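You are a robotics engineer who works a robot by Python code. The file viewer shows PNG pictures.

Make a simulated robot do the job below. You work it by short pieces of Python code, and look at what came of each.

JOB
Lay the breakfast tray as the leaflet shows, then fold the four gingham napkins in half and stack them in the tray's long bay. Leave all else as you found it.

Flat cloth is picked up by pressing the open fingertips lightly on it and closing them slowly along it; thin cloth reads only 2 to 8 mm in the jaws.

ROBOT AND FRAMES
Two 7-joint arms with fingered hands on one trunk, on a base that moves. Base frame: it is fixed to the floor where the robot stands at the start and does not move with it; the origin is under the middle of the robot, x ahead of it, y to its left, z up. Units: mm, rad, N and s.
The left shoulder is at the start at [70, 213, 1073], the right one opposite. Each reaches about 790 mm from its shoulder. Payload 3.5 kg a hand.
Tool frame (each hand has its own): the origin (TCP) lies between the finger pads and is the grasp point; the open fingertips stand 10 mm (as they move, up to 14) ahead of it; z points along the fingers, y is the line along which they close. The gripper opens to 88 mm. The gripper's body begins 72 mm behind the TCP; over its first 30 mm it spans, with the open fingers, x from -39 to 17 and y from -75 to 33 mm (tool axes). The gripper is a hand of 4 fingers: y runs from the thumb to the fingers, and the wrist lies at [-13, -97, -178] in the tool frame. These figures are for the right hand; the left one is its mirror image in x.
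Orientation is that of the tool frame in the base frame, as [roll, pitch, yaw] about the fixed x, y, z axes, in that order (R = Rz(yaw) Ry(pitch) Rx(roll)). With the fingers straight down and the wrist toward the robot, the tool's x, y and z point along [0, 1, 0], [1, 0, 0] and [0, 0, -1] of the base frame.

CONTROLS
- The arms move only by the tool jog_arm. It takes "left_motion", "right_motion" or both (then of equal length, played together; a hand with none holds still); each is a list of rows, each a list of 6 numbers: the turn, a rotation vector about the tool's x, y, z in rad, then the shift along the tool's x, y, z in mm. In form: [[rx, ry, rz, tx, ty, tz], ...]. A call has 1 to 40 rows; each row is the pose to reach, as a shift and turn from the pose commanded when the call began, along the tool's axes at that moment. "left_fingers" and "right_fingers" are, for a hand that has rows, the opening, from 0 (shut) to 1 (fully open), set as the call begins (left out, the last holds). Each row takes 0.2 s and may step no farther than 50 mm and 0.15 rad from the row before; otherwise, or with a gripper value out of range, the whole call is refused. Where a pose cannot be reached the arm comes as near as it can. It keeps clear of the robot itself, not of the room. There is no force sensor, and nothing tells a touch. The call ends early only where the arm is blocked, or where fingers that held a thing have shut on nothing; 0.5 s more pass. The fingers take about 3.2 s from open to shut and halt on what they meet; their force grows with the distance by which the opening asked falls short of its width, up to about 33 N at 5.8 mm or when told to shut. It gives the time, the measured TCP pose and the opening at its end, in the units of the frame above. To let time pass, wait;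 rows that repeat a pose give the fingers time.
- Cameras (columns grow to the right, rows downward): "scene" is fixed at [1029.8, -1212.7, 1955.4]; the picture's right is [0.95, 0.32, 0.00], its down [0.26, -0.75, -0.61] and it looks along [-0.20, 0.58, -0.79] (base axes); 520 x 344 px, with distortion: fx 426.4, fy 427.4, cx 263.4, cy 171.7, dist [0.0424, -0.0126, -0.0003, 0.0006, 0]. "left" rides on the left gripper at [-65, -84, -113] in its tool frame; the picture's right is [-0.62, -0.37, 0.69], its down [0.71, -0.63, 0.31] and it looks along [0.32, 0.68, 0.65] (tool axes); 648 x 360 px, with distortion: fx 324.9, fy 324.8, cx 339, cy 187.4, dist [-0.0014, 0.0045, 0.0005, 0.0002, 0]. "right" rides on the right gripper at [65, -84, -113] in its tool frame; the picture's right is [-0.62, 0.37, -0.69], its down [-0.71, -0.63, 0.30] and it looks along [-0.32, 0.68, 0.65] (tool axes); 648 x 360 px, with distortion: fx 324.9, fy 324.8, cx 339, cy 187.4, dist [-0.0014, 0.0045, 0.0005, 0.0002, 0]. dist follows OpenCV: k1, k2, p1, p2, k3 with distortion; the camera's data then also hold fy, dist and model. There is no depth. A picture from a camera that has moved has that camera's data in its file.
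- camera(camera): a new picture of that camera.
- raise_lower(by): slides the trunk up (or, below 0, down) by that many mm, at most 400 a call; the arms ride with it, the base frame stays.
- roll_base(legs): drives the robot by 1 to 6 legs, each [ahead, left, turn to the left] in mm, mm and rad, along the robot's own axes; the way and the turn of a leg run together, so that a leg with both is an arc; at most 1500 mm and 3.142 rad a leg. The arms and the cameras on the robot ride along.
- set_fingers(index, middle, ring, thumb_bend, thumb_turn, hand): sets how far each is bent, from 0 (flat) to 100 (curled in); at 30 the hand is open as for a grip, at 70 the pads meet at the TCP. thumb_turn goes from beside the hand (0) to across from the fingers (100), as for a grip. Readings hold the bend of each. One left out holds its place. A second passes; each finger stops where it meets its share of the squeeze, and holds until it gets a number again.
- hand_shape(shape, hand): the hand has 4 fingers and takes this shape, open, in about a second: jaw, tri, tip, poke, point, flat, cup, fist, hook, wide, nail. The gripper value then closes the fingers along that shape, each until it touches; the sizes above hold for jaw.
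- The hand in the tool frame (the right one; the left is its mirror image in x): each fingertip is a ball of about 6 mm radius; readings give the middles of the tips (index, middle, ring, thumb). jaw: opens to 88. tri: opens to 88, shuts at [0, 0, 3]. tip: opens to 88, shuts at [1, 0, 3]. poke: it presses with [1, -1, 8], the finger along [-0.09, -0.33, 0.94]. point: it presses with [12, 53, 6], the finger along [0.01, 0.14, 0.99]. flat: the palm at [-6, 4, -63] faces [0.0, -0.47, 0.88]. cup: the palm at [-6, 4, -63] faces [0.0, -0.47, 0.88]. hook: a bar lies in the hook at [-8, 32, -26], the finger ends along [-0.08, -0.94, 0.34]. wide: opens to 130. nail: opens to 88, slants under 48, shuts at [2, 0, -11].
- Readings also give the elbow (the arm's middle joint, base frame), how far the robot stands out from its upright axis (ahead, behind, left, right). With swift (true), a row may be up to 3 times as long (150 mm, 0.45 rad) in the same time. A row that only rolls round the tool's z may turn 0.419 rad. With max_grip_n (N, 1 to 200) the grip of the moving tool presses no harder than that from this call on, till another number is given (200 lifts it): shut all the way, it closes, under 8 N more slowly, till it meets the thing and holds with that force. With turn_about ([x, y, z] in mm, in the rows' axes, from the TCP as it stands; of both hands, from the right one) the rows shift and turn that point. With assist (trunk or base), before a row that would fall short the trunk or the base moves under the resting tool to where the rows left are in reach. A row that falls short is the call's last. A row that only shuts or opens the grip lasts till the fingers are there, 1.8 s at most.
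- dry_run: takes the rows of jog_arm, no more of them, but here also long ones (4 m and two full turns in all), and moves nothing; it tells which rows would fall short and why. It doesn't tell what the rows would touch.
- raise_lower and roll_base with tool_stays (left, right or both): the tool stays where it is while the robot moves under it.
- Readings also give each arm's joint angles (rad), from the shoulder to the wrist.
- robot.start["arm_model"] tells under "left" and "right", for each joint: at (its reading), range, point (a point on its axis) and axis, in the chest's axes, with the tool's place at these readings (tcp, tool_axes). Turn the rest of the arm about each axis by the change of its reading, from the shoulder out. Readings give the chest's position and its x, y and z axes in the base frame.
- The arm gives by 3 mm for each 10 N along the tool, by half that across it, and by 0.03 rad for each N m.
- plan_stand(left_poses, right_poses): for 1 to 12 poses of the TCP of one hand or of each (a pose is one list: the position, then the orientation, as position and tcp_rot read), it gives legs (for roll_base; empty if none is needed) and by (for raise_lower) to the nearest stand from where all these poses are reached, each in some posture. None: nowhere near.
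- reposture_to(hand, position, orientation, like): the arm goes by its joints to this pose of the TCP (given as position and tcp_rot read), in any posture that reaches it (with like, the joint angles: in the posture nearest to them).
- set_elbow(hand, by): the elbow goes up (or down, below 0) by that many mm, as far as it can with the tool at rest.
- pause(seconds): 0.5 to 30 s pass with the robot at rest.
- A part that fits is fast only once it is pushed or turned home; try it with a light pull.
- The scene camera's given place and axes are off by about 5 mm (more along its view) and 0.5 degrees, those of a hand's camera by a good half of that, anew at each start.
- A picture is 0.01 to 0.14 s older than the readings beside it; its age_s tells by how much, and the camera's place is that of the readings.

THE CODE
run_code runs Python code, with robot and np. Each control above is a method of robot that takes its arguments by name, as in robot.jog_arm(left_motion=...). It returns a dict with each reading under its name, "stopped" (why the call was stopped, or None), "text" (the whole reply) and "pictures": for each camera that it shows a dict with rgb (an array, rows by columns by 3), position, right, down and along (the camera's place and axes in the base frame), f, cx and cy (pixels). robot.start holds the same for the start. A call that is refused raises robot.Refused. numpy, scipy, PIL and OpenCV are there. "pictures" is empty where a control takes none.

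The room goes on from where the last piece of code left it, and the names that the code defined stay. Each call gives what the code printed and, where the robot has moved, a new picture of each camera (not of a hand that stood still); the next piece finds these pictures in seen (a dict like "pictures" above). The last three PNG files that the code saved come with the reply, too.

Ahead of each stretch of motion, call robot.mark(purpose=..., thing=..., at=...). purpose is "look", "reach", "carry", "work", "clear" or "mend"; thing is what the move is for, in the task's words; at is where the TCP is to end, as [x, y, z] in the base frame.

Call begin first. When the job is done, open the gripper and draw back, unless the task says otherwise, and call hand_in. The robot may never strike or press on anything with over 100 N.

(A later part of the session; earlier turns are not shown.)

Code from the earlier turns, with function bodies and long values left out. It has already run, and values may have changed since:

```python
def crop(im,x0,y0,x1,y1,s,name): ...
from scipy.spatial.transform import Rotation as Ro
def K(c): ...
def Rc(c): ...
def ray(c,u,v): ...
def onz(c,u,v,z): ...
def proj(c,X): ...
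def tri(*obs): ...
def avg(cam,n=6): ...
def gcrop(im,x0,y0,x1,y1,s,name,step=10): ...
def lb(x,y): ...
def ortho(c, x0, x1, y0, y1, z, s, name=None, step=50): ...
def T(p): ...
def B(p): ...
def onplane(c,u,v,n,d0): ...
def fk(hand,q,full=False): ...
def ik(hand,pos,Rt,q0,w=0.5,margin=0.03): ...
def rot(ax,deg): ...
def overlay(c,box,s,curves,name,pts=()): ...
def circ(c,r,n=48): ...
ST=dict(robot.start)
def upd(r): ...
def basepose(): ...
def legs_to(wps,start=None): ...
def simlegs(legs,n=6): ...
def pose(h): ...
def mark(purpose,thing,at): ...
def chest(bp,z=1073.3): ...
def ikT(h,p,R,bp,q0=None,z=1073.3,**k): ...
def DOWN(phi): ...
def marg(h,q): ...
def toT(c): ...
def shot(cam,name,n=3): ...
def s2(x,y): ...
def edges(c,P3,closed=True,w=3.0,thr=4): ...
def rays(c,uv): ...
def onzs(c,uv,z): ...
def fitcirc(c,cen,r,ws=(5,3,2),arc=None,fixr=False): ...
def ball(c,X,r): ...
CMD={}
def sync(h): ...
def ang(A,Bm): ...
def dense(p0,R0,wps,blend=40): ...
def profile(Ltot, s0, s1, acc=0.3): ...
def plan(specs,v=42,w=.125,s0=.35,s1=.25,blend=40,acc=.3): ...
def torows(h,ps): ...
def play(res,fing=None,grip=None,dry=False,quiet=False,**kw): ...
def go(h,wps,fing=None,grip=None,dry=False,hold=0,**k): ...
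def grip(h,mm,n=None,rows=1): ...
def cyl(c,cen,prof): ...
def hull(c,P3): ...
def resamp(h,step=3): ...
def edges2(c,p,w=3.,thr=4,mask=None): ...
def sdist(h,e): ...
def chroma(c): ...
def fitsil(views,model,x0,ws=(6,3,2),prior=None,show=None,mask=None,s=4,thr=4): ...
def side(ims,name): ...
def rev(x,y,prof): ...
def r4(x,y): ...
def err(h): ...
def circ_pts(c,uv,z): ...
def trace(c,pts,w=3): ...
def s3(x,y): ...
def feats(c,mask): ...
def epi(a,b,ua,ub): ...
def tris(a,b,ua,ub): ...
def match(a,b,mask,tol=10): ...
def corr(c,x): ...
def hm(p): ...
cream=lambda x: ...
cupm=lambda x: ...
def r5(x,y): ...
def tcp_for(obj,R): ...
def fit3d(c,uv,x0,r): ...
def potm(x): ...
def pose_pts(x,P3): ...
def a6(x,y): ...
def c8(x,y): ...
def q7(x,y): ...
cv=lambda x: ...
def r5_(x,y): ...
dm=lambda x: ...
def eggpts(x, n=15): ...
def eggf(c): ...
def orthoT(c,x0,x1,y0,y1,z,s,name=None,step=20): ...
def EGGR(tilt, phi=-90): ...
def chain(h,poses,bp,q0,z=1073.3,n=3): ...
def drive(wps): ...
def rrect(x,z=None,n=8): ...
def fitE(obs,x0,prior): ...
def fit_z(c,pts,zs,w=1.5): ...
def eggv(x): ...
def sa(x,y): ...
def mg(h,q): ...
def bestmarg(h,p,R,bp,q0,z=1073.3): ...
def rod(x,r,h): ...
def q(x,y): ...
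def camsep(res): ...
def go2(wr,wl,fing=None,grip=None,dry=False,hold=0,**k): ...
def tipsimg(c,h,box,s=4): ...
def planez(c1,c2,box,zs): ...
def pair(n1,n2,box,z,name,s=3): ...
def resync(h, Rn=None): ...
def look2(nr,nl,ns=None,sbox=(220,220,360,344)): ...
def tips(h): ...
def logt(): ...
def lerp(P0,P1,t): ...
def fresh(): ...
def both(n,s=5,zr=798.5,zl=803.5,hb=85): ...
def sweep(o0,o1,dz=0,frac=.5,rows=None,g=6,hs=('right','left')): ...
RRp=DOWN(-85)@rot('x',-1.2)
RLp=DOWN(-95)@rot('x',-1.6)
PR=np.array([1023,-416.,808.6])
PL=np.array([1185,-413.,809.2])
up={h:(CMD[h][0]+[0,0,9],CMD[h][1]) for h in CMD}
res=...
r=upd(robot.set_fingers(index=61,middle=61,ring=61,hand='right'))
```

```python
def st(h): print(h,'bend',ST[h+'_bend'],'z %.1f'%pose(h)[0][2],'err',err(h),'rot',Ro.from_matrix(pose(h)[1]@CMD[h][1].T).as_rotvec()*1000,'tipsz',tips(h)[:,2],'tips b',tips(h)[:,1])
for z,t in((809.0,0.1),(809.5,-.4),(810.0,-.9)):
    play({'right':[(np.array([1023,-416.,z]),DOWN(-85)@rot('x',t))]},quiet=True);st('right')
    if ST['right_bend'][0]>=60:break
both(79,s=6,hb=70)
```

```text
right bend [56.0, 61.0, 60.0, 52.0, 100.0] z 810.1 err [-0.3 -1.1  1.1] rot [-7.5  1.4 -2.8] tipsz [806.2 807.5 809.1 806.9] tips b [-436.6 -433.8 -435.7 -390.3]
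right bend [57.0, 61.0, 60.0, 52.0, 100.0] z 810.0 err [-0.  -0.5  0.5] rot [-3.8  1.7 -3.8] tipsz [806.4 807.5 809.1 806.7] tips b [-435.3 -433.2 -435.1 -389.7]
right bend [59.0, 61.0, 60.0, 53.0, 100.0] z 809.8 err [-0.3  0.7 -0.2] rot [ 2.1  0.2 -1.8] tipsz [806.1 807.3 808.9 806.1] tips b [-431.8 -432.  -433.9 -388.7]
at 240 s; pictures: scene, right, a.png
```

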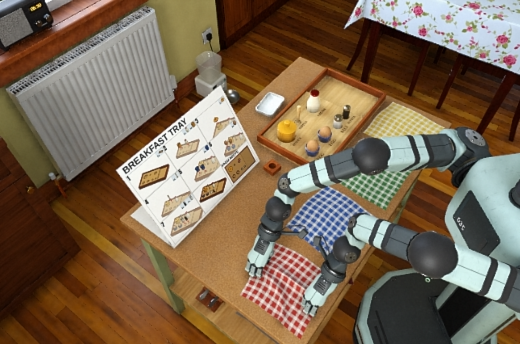

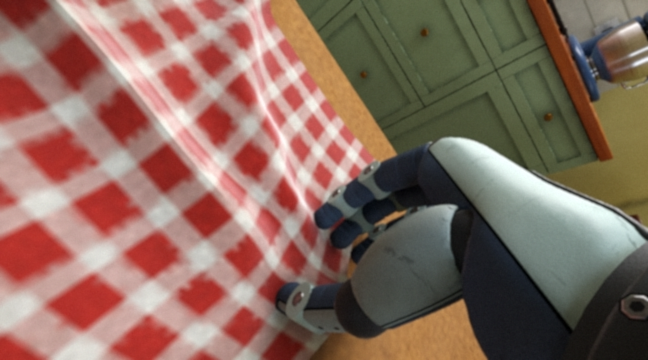

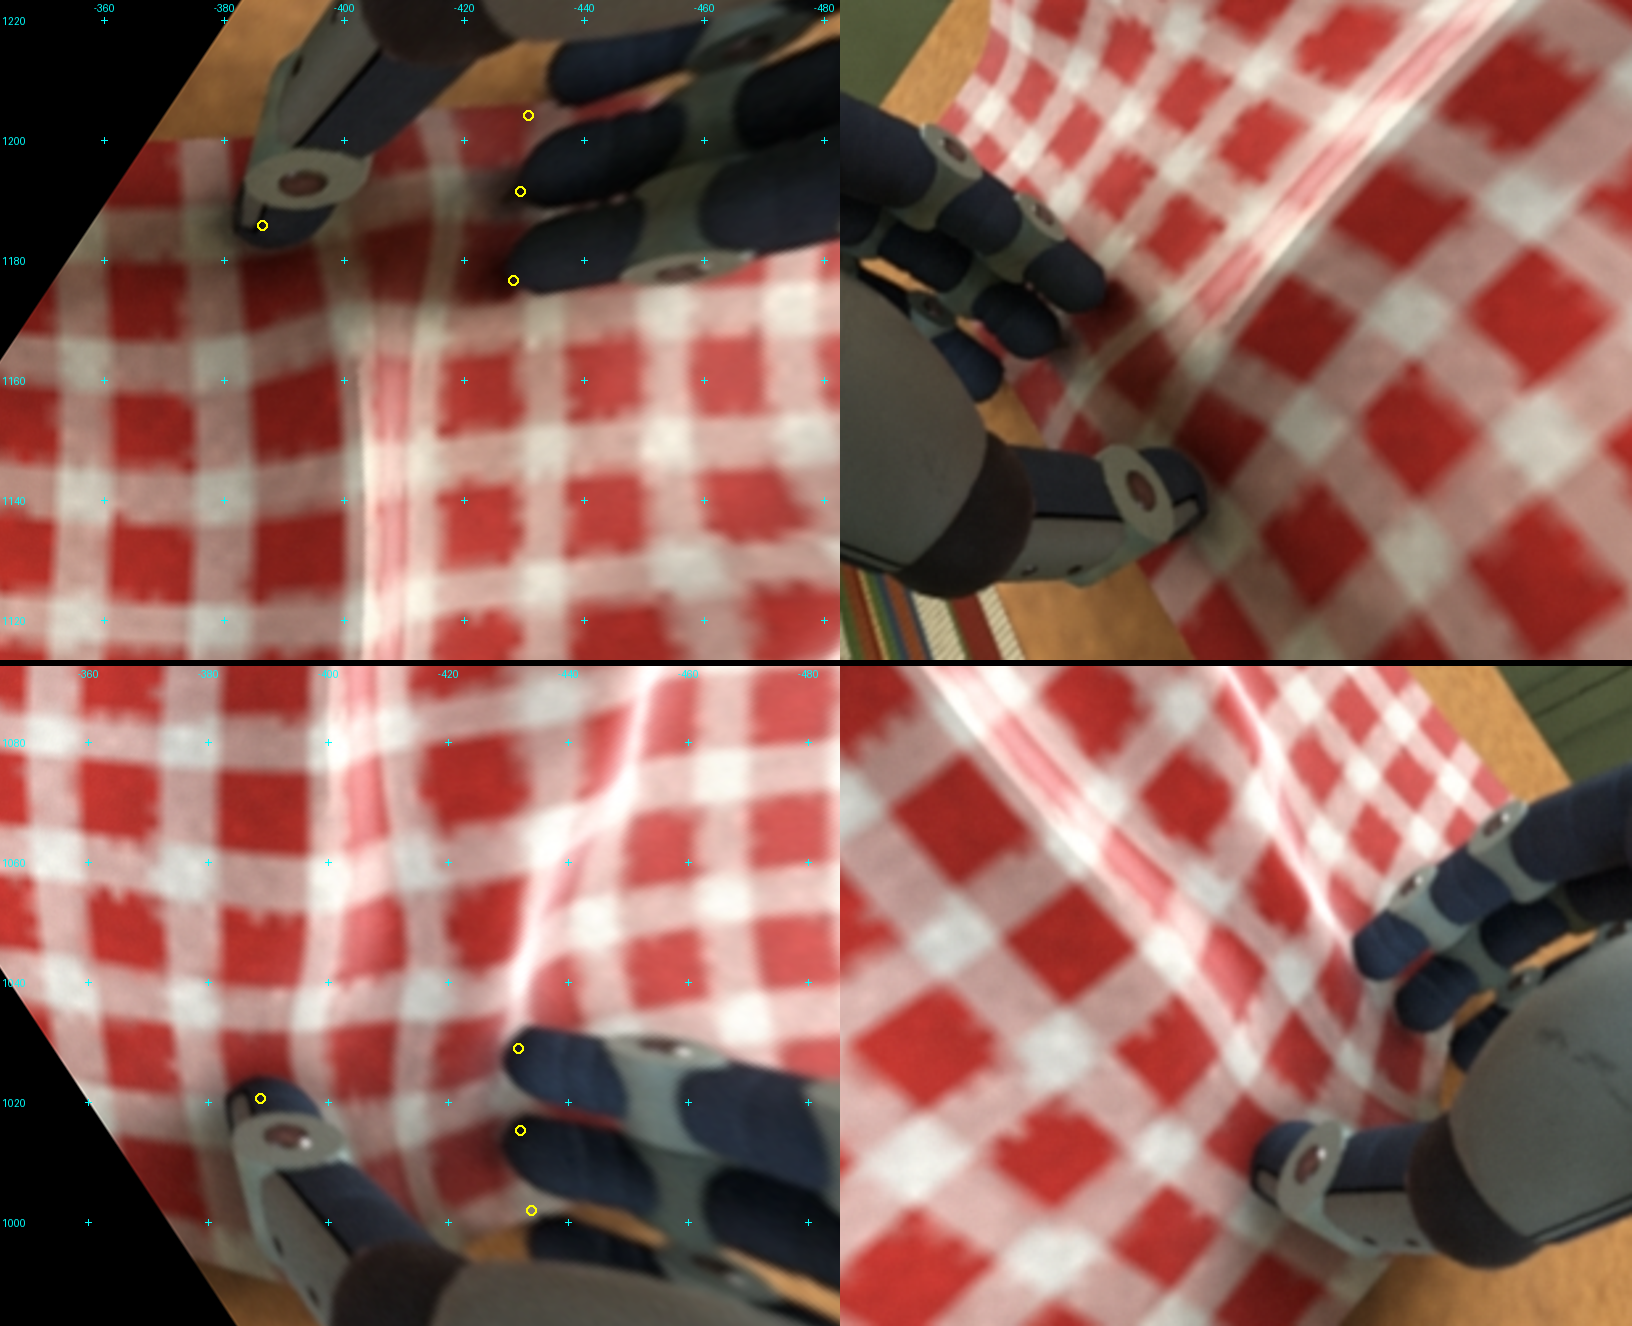

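```python
play({'right':[(np.array([1023,-416.,810.8]),DOWN(-85)@rot('x',-1.2))]},quiet=True);st('right')
r=upd(robot.set_fingers(index=66,middle=66,ring=66,hand='right'));st('right');both(80,s=6,hb=70)
```

```text
right bend [60.0, 61.0, 60.0, 52.0, 100.0] z 810.3 err [-0.6  0.5 -0.5] rot [-3.6 -0.3 -3.8] tipsz [807.9 808.  809.6 806.3] tips b [-431.  -432.2 -434.1 -389. ]
right bend [65.0, 66.0, 66.0, 55.0, 100.0] z 810.3 err [-0.8  0.6 -0.5] rot [-4.6 -0.4 -3.8] tipsz [806.5 807.8 809.3 806.3] tips b [-426.9 -427.5 -428.6 -388.5]
at 242 s; pictures: scene, right, a.png
```

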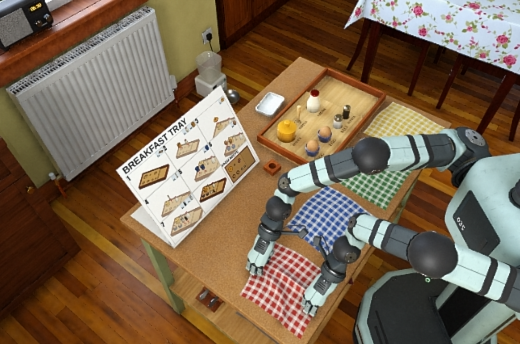

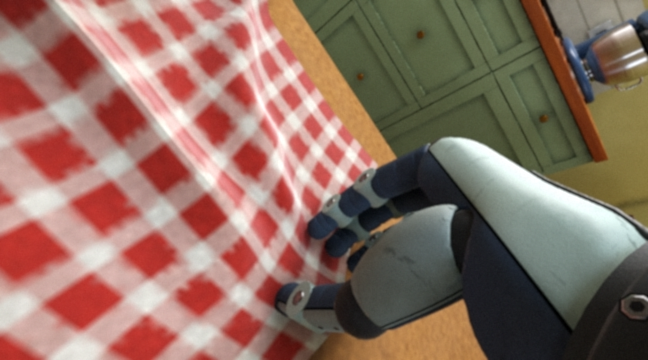

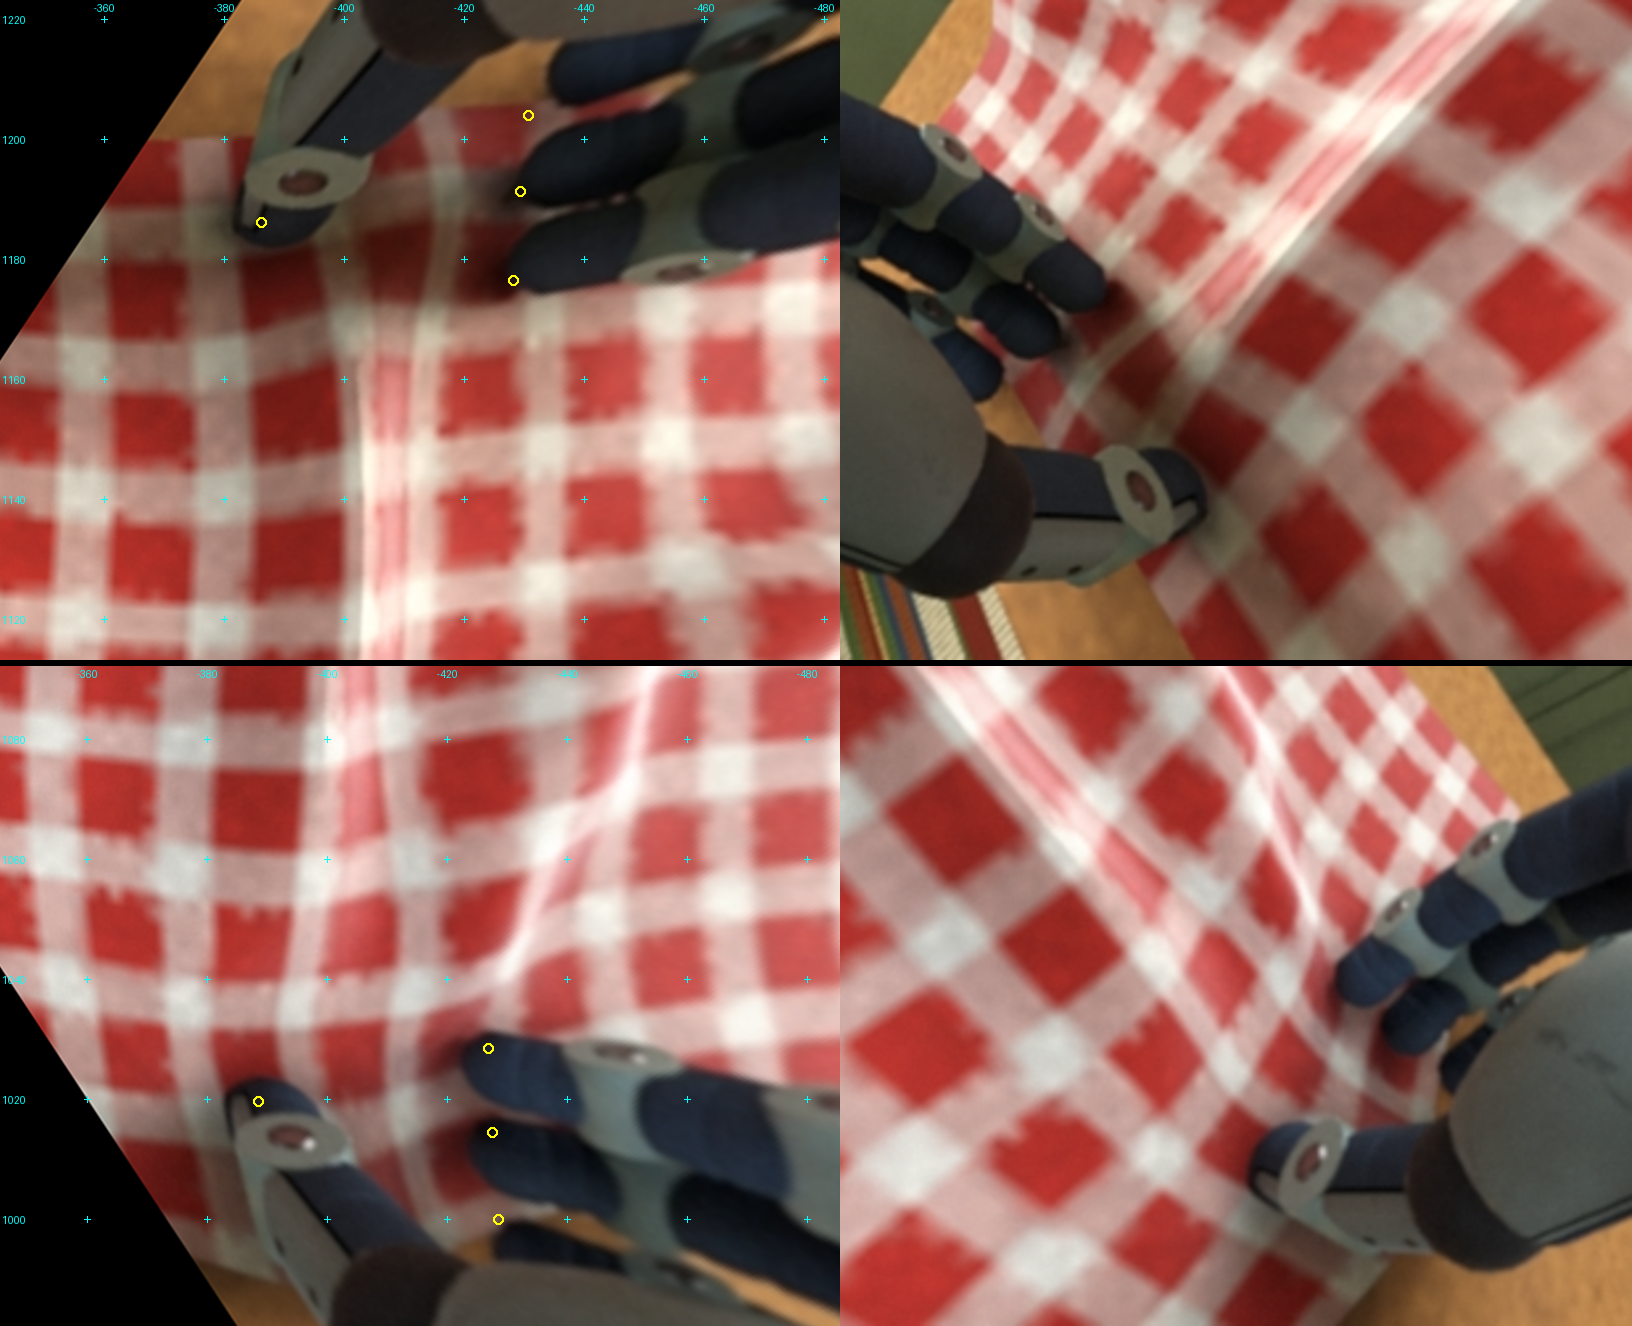

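```python
def about_thumb(h,phi,tx,ty,zt):
    th=np.array(ST[h+'_fingertips'][3]);th[2]=3.
    t=CMD[h][0]+CMD[h][1]@th;R=DOWN(phi)@rot('x',tx)@rot('y',ty);t[2]=zt
    return (t-R@th,R)
P1=about_thumb('right',-85,-4.5,0,806.9);print(P1[0],CMD['right'][0],(CMD['right'][0]+CMD['right'][1]@[0,-27,3]))
play({'right':[P1]},None,30,quiet=True);st('right')
upd(robot.set_fingers(index=55,middle=55,ring=55,hand='right'));st('right')
P2=about_thumb('right',-85,-.7,2,806.6)
print([ (P2[0]+P2[1]@np.array(t))[2] for t in([5,22,3],[-9,22,3],[-23,22,0],[0,-27,3])])
play({'right':[P2]},quiet=True);st('right');both(81,s=6,hb=70)
```

```text
[1023.  -415.8  812. ] [1023.  -416.   810.8] [1020.7 -389.2  807.2]
right bend [66.0, 66.0, 66.0, 55.0, 100.0] z 811.6 err [-0.6  0.2 -0.4] rot [-2.3  2.8 -3.8] tipsz [808.1 809.7 811.3 806.1] tips b [-425.3 -427.7 -428.7 -388.8]
right bend [55.0, 55.0, 55.0, 53.0, 100.0] z 811.7 err [-0.5 -0.  -0.3] rot [-0.3  3.  -3.8] tipsz [810.3 811.1 812.  806.2] tips b [-439.1 -438.5 -440.2 -388.7]
[np.float64(807.397896148205), np.float64(806.9093396582281), np.float64(809.4187318946781), np.float64(806.6247786465718)]
right bend [54.0, 55.0, 55.0, 52.0, 100.0] z 809.9 err [-0.4 -0.3 -0.1] rot [-3.9  5.6 -2.4] tipsz [807.1 807.6 808.1 806.6] tips b [-439.5 -438.9 -440.7 -387.6]
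at 245 s; pictures: scene, right, a.png
```

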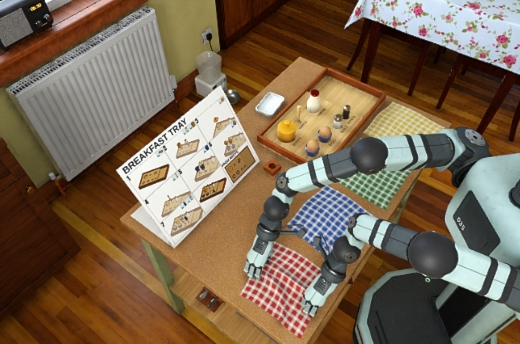

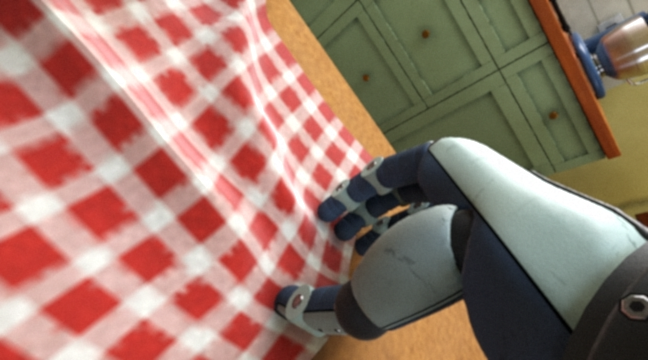

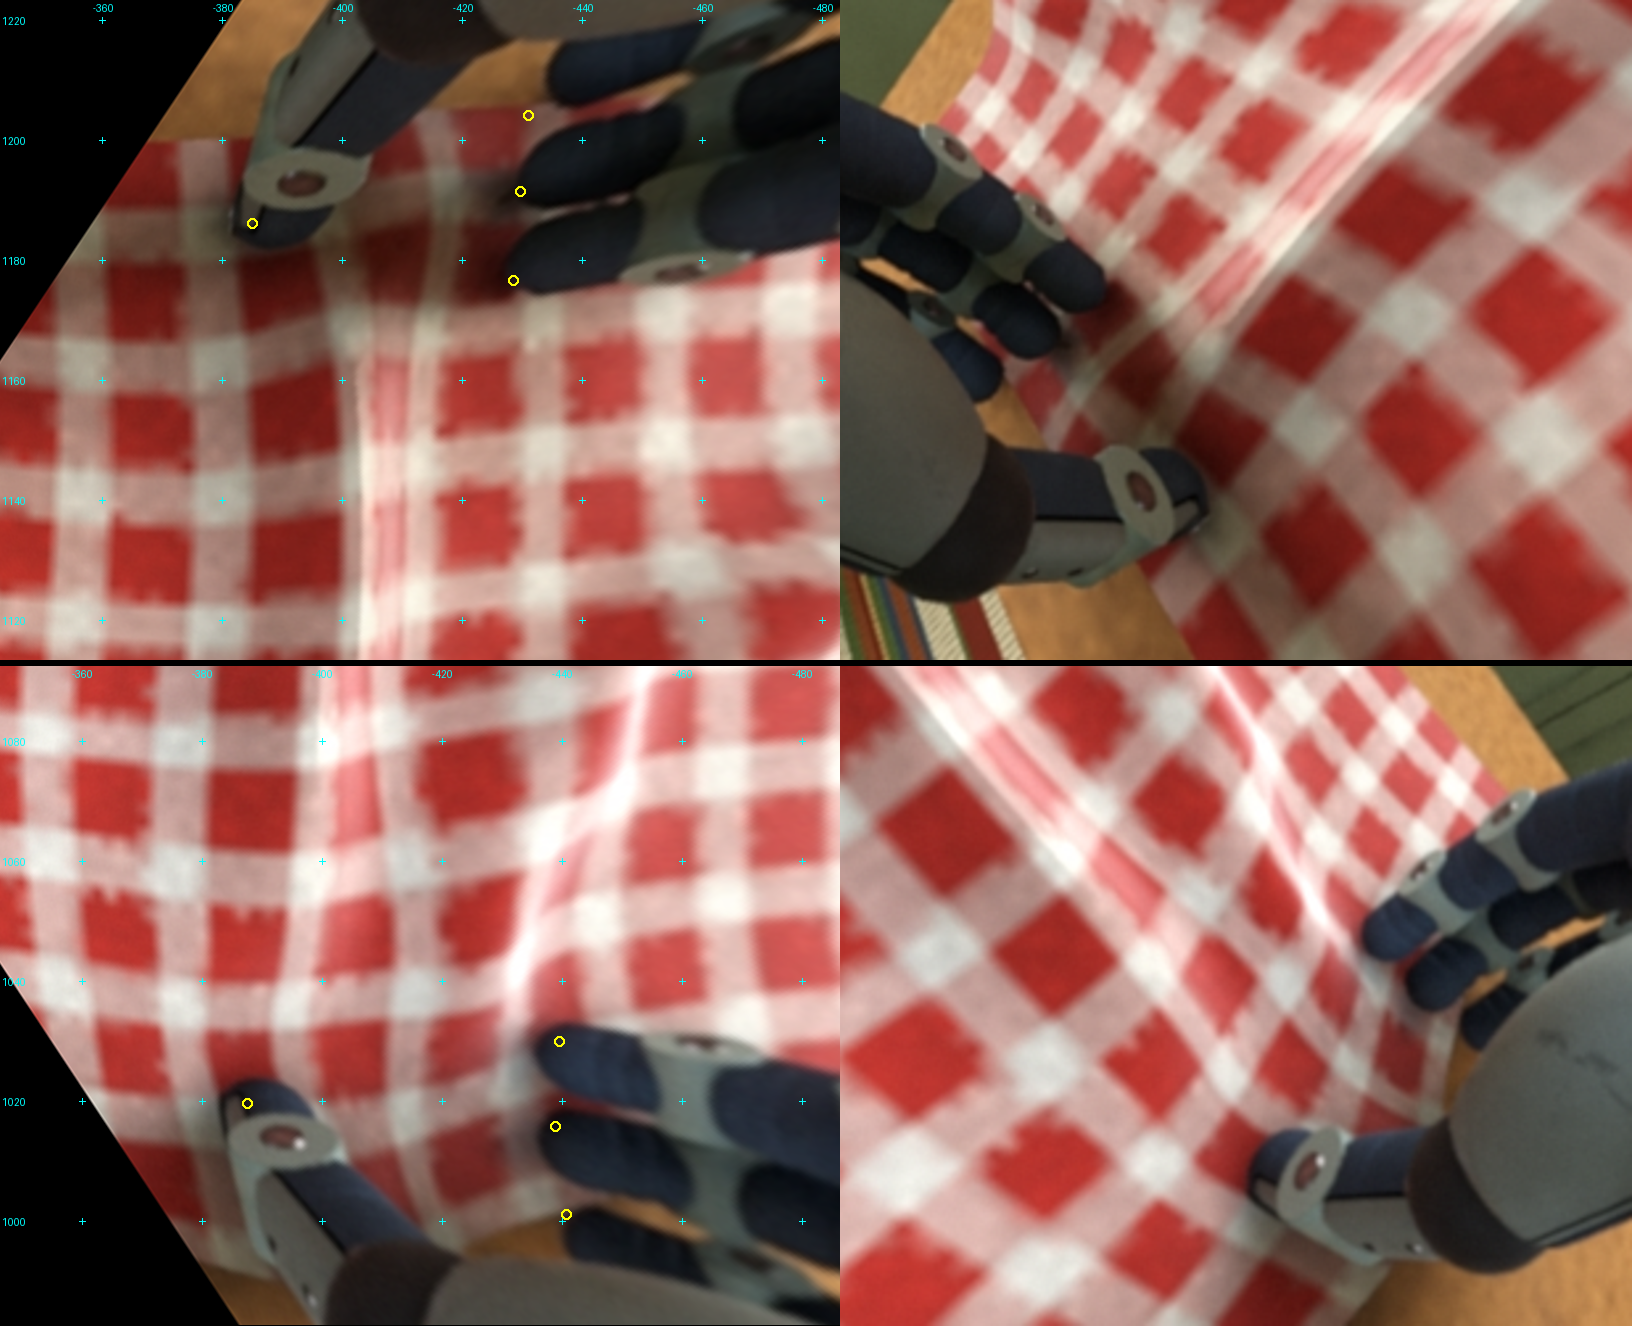

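```python
P2=about_thumb('right',-85,-.2,2,806.6);play({'right':[P2]},quiet=True);st('right')
for k in(58,61,64):
    upd(robot.set_fingers(index=k,middle=k,ring=k,hand='right'));st('right')
both(82,s=6,hb=70)
```

```text
right bend [55.0, 55.0, 55.0, 52.0, 100.0] z 809.9 err [-0.4 -0.4  0.2] rot [-2.3  1.7 -2. ] tipsz [806.9 807.3 807.8 806.8] tips b [-439.7 -439.1 -440.9 -389.4]
right bend [56.0, 56.0, 57.0, 52.0, 100.0] z 809.7 err [-0.5 -1.3 -0. ] rot [-4.2  1.5 -2.1] tipsz [805.9 807.2 808.7 806.6] tips b [-439.  -439.9 -440.  -390.3]
right bend [57.0, 61.0, 61.0, 52.0, 100.0] z 810.1 err [-0.3 -1.8  0.4] rot [-6.2  1.4 -2.2] tipsz [806.2 806.7 807.9 806.1] tips b [-435.9 -434.9 -435.3 -391.7]
right bend [61.0, 64.0, 64.0, 54.0, 100.0] z 809.8 err [-0.3 -1.5  0.1] rot [-4.2  1.5 -2.1] tipsz [806.2 806.  808.2 805.8] tips b [-432.  -431.3 -432.9 -391.3]
at 248 s; pictures: scene, right, a.png
```

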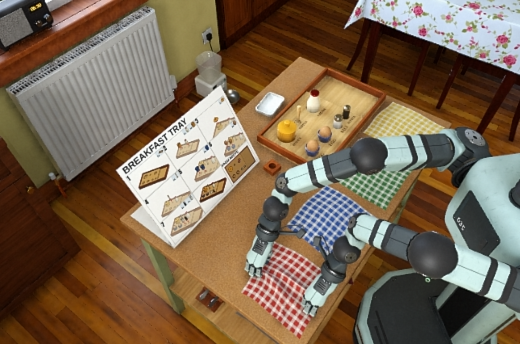

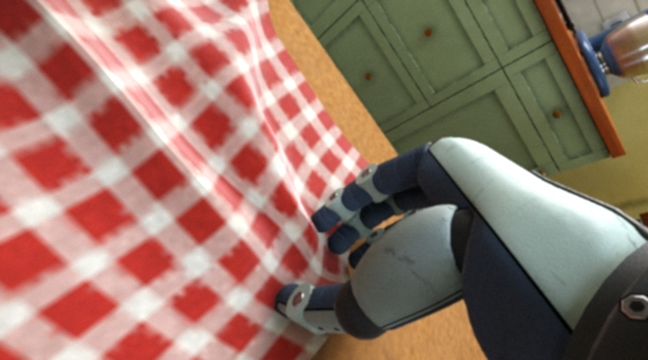

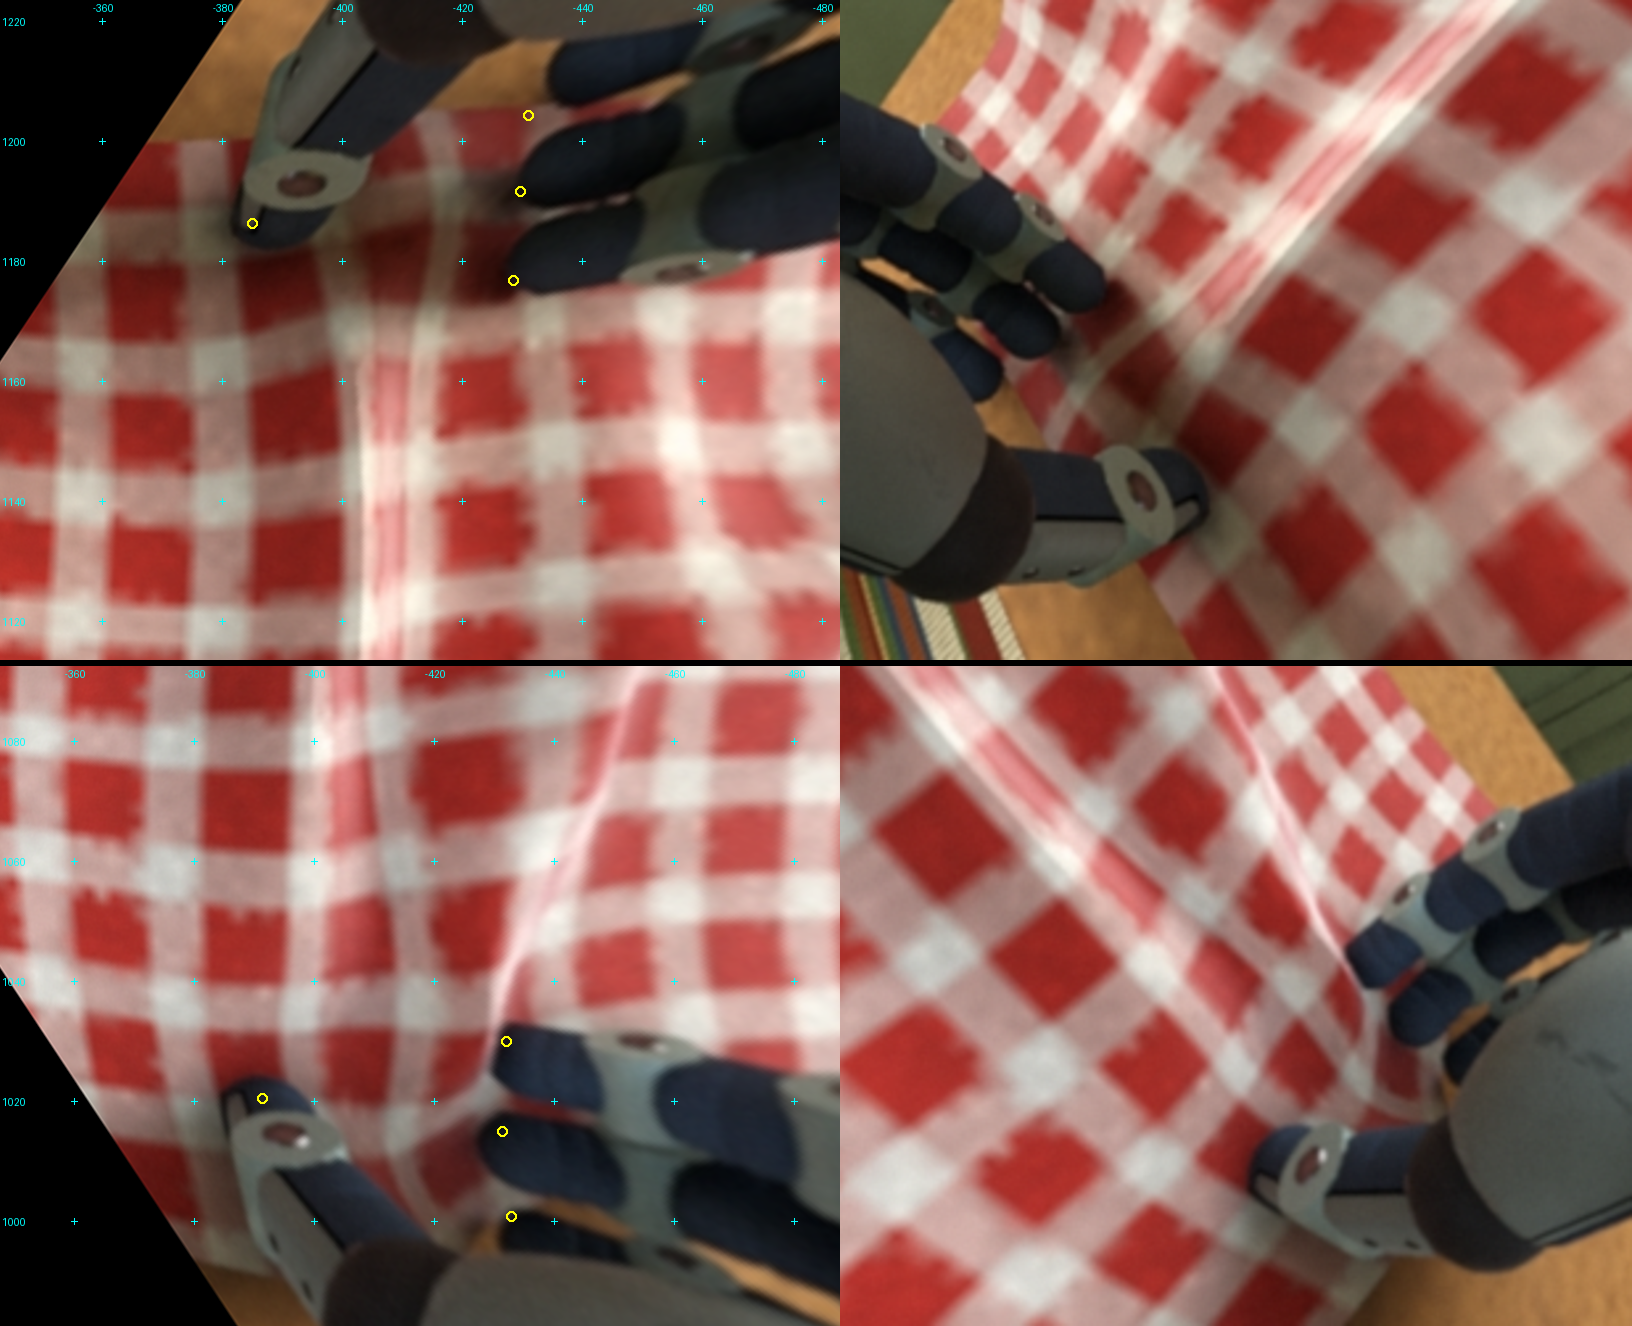

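```python
for k in(67,70):
    upd(robot.set_fingers(index=k,middle=k,ring=k,hand='right'));st('right')
both(83,s=6,hb=70)
```

```text
right bend [62.0, 68.0, 66.0, 55.0, 100.0] z 810.7 err [ 0.2 -1.8  1. ] rot [-6.2  1.4 -2.2] tipsz [805.6 807.9 808.8 806.7] tips b [-430.6 -427.5 -429.6 -391.7]
right bend [65.0, 70.0, 70.0, 55.0, 100.0] z 810.6 err [ 0.1 -1.8  0.9] rot [-6.2  1.4 -2.2] tipsz [805.9 807.4 810.1 806.6] tips b [-425.6 -424.7 -425.9 -391.6]
at 250 s; pictures: scene, right, a.png
```

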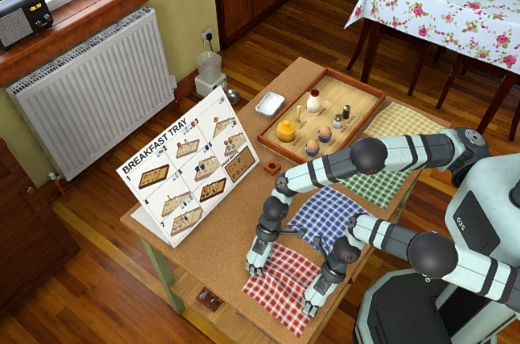

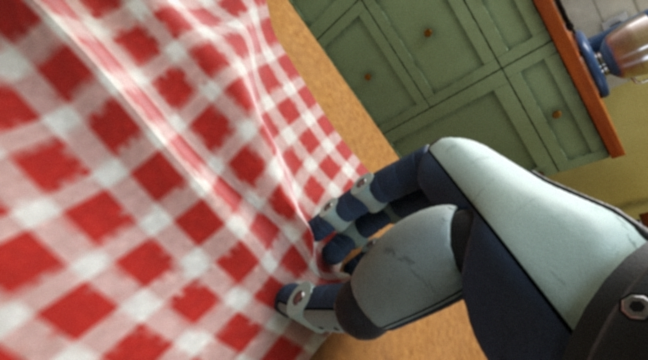

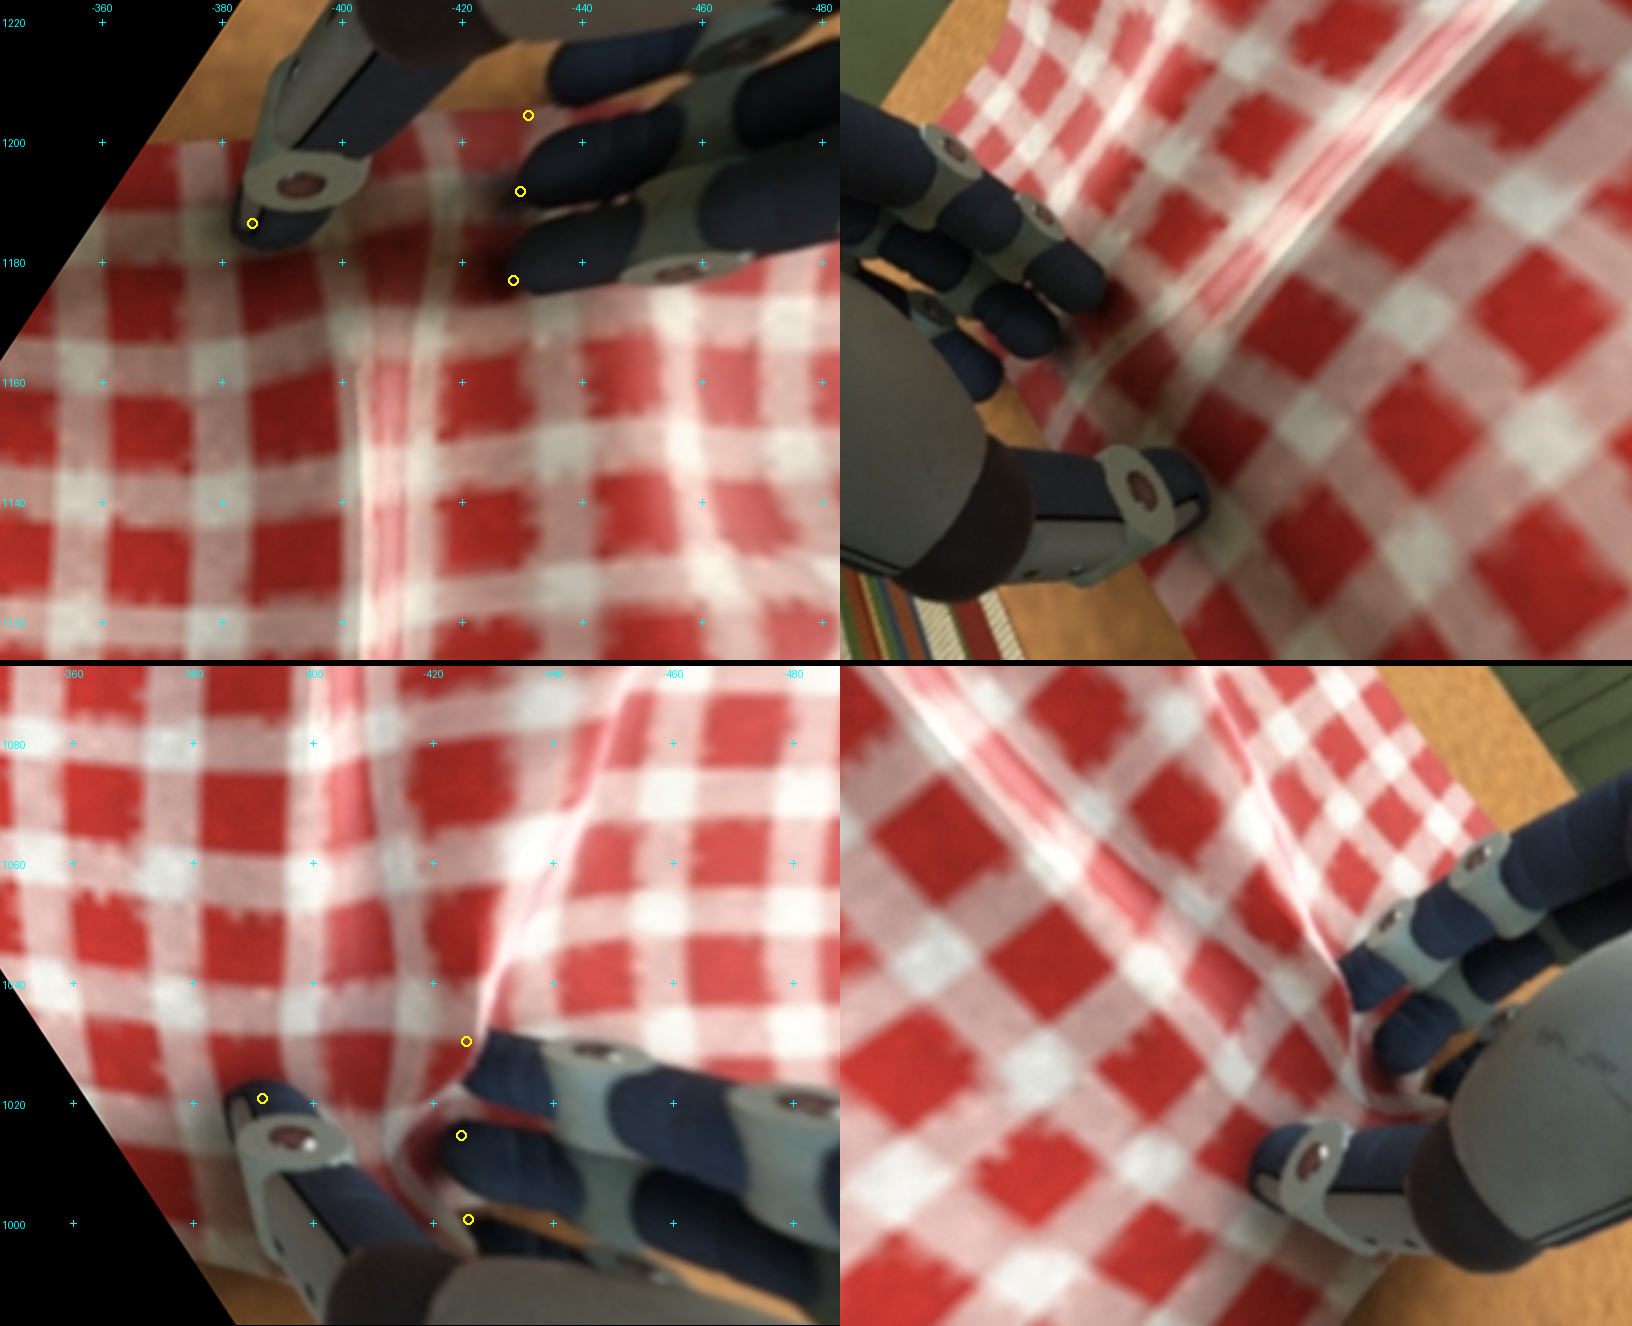

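```python
for k in(59,63):
    upd(robot.set_fingers(thumb_bend=k,hand='right'));st('right')
both(84,s=6,hb=70)
```

```text
right bend [65.0, 70.0, 70.0, 59.0, 100.0] z 810.6 err [ 0.2 -1.4  0.9] rot [-4.2  1.5 -2.1] tipsz [806.6 807.4 810.1 807.5] tips b [-425.8 -424.3 -425.6 -397.8]
right bend [65.0, 70.0, 70.0, 64.0, 100.0] z 810.6 err [ 0.2 -1.4  0.9] rot [-4.2  1.5 -2.1] tipsz [806.6 807.4 810.1 807.5] tips b [-425.8 -424.3 -425.6 -401.3]
at 251 s; pictures: scene, right, a.png
```

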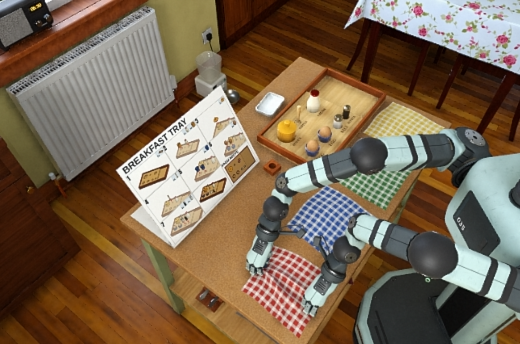

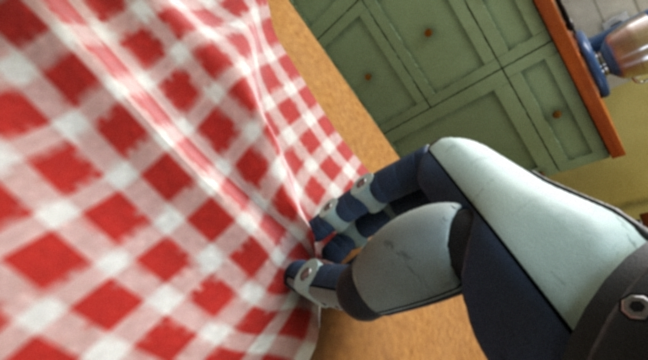

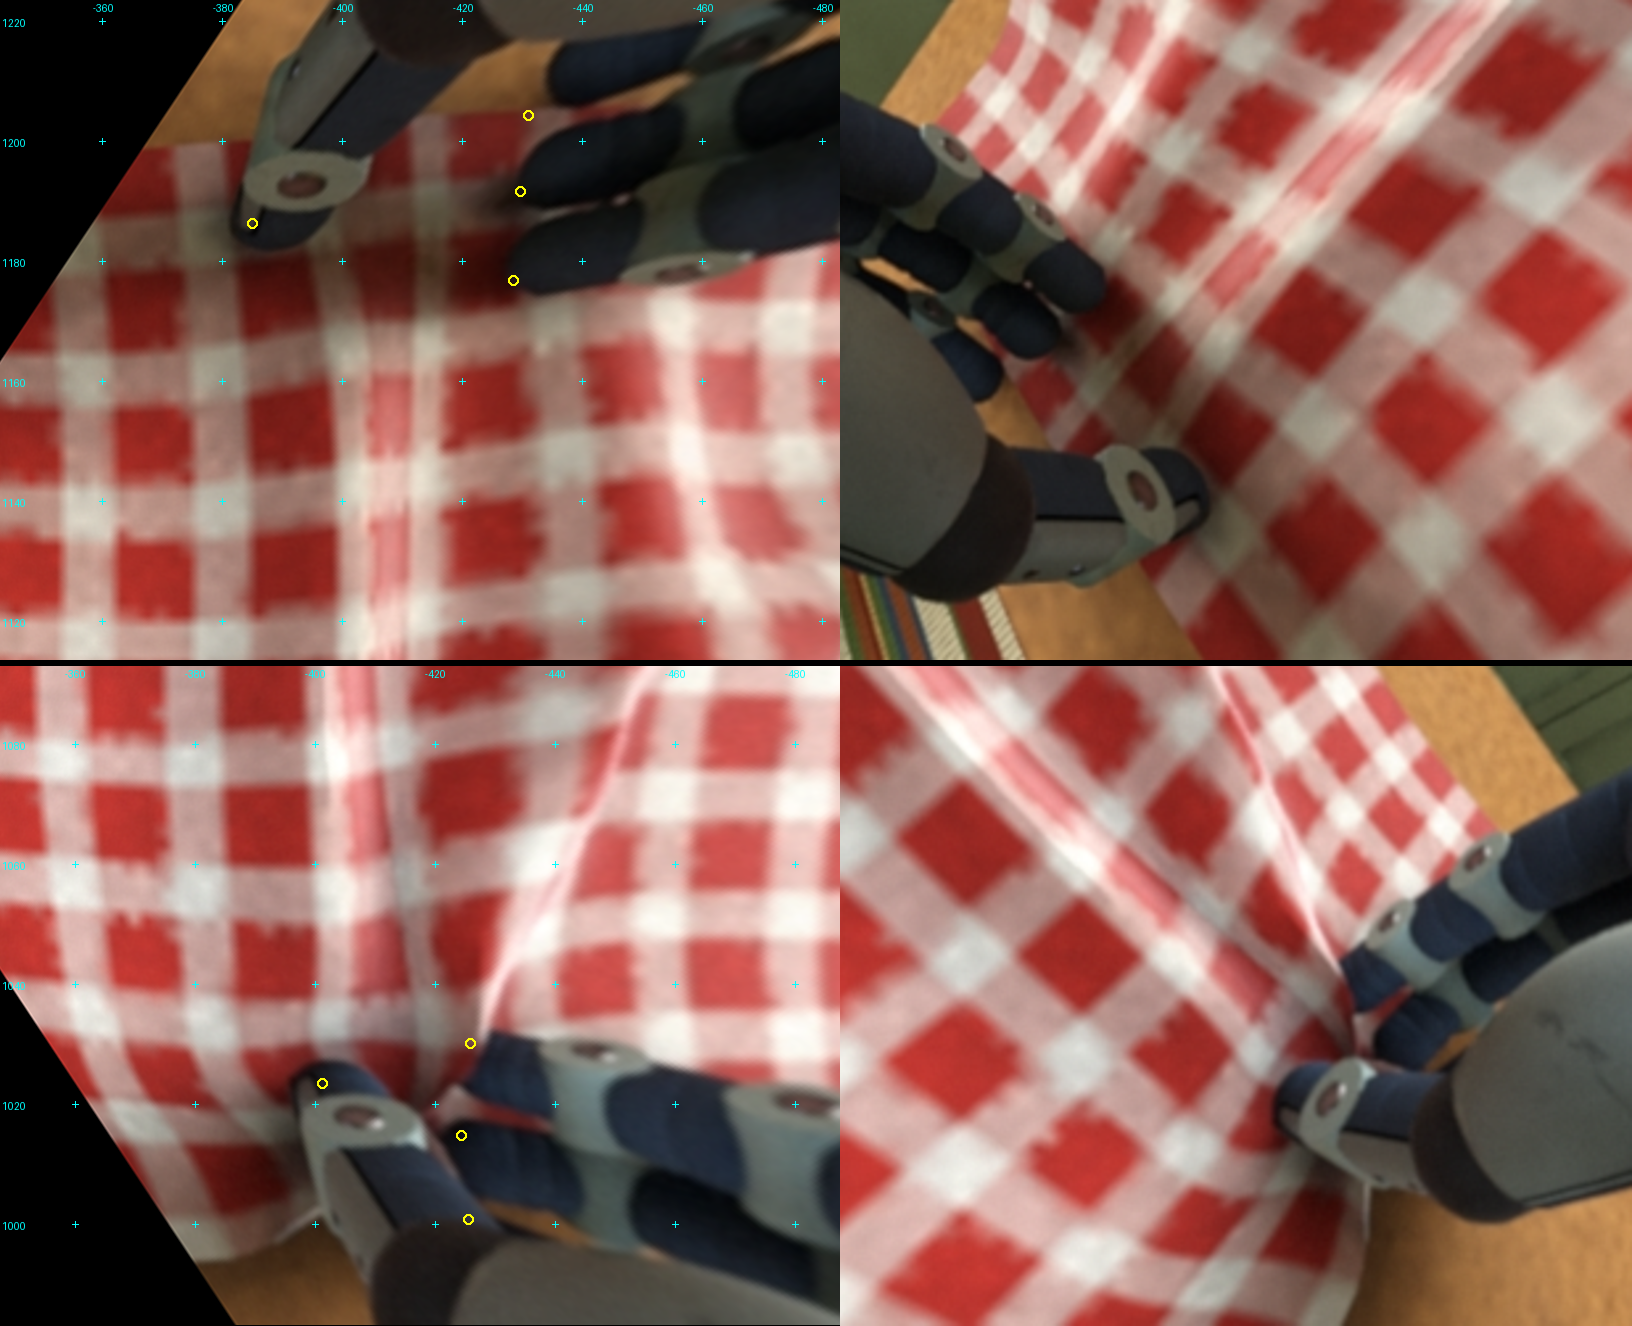

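```python
upd(robot.set_fingers(thumb_bend=67,hand='right'));st('right')
play({'right':[(CMD['right'][0]+[0,0,1.2],CMD['right'][1])]},None,12,quiet=True);st('right')
upd(robot.set_fingers(thumb_bend=73,index=73,middle=73,ring=73,hand='right'));st('right');print(ST['right_opening'],ST['right_fingertips'])
both(85,s=6,hb=70)
```

```text
right bend [66.0, 70.0, 70.0, 68.0, 100.0] z 810.3 err [-0.2 -0.3  0.6] rot [-0.3  1.9 -1. ] tipsz [806.8 807.  809.8 806.3] tips b [-423.  -423.2 -424.5 -403.3]
right bend [66.0, 70.0, 70.0, 68.0, 100.0] z 810.3 err [-0.2 -0.3 -0.6] rot [-0.3  1.9 -1. ] tipsz [806.8 807.  809.8 806.3] tips b [-423.  -423.2 -424.5 -403.3]
right bend [67.0, 72.0, 73.0, 69.0, 100.0] z 810.1 err [-0.3 -0.5 -0.8] rot [-0.3  1.9 -1. ] tipsz [806.6 809.5 813.2 808.2] tips b [-423.2 -419.  -419.2 -409. ]
0.0 [[5.1, 7.1, 3.7], [-9.1, 1.6, 0.3], [-21.8, 0.7, -3.8], [3.0, -7.3, 2.0]]
at 254 s; pictures: scene, right, a.png
```

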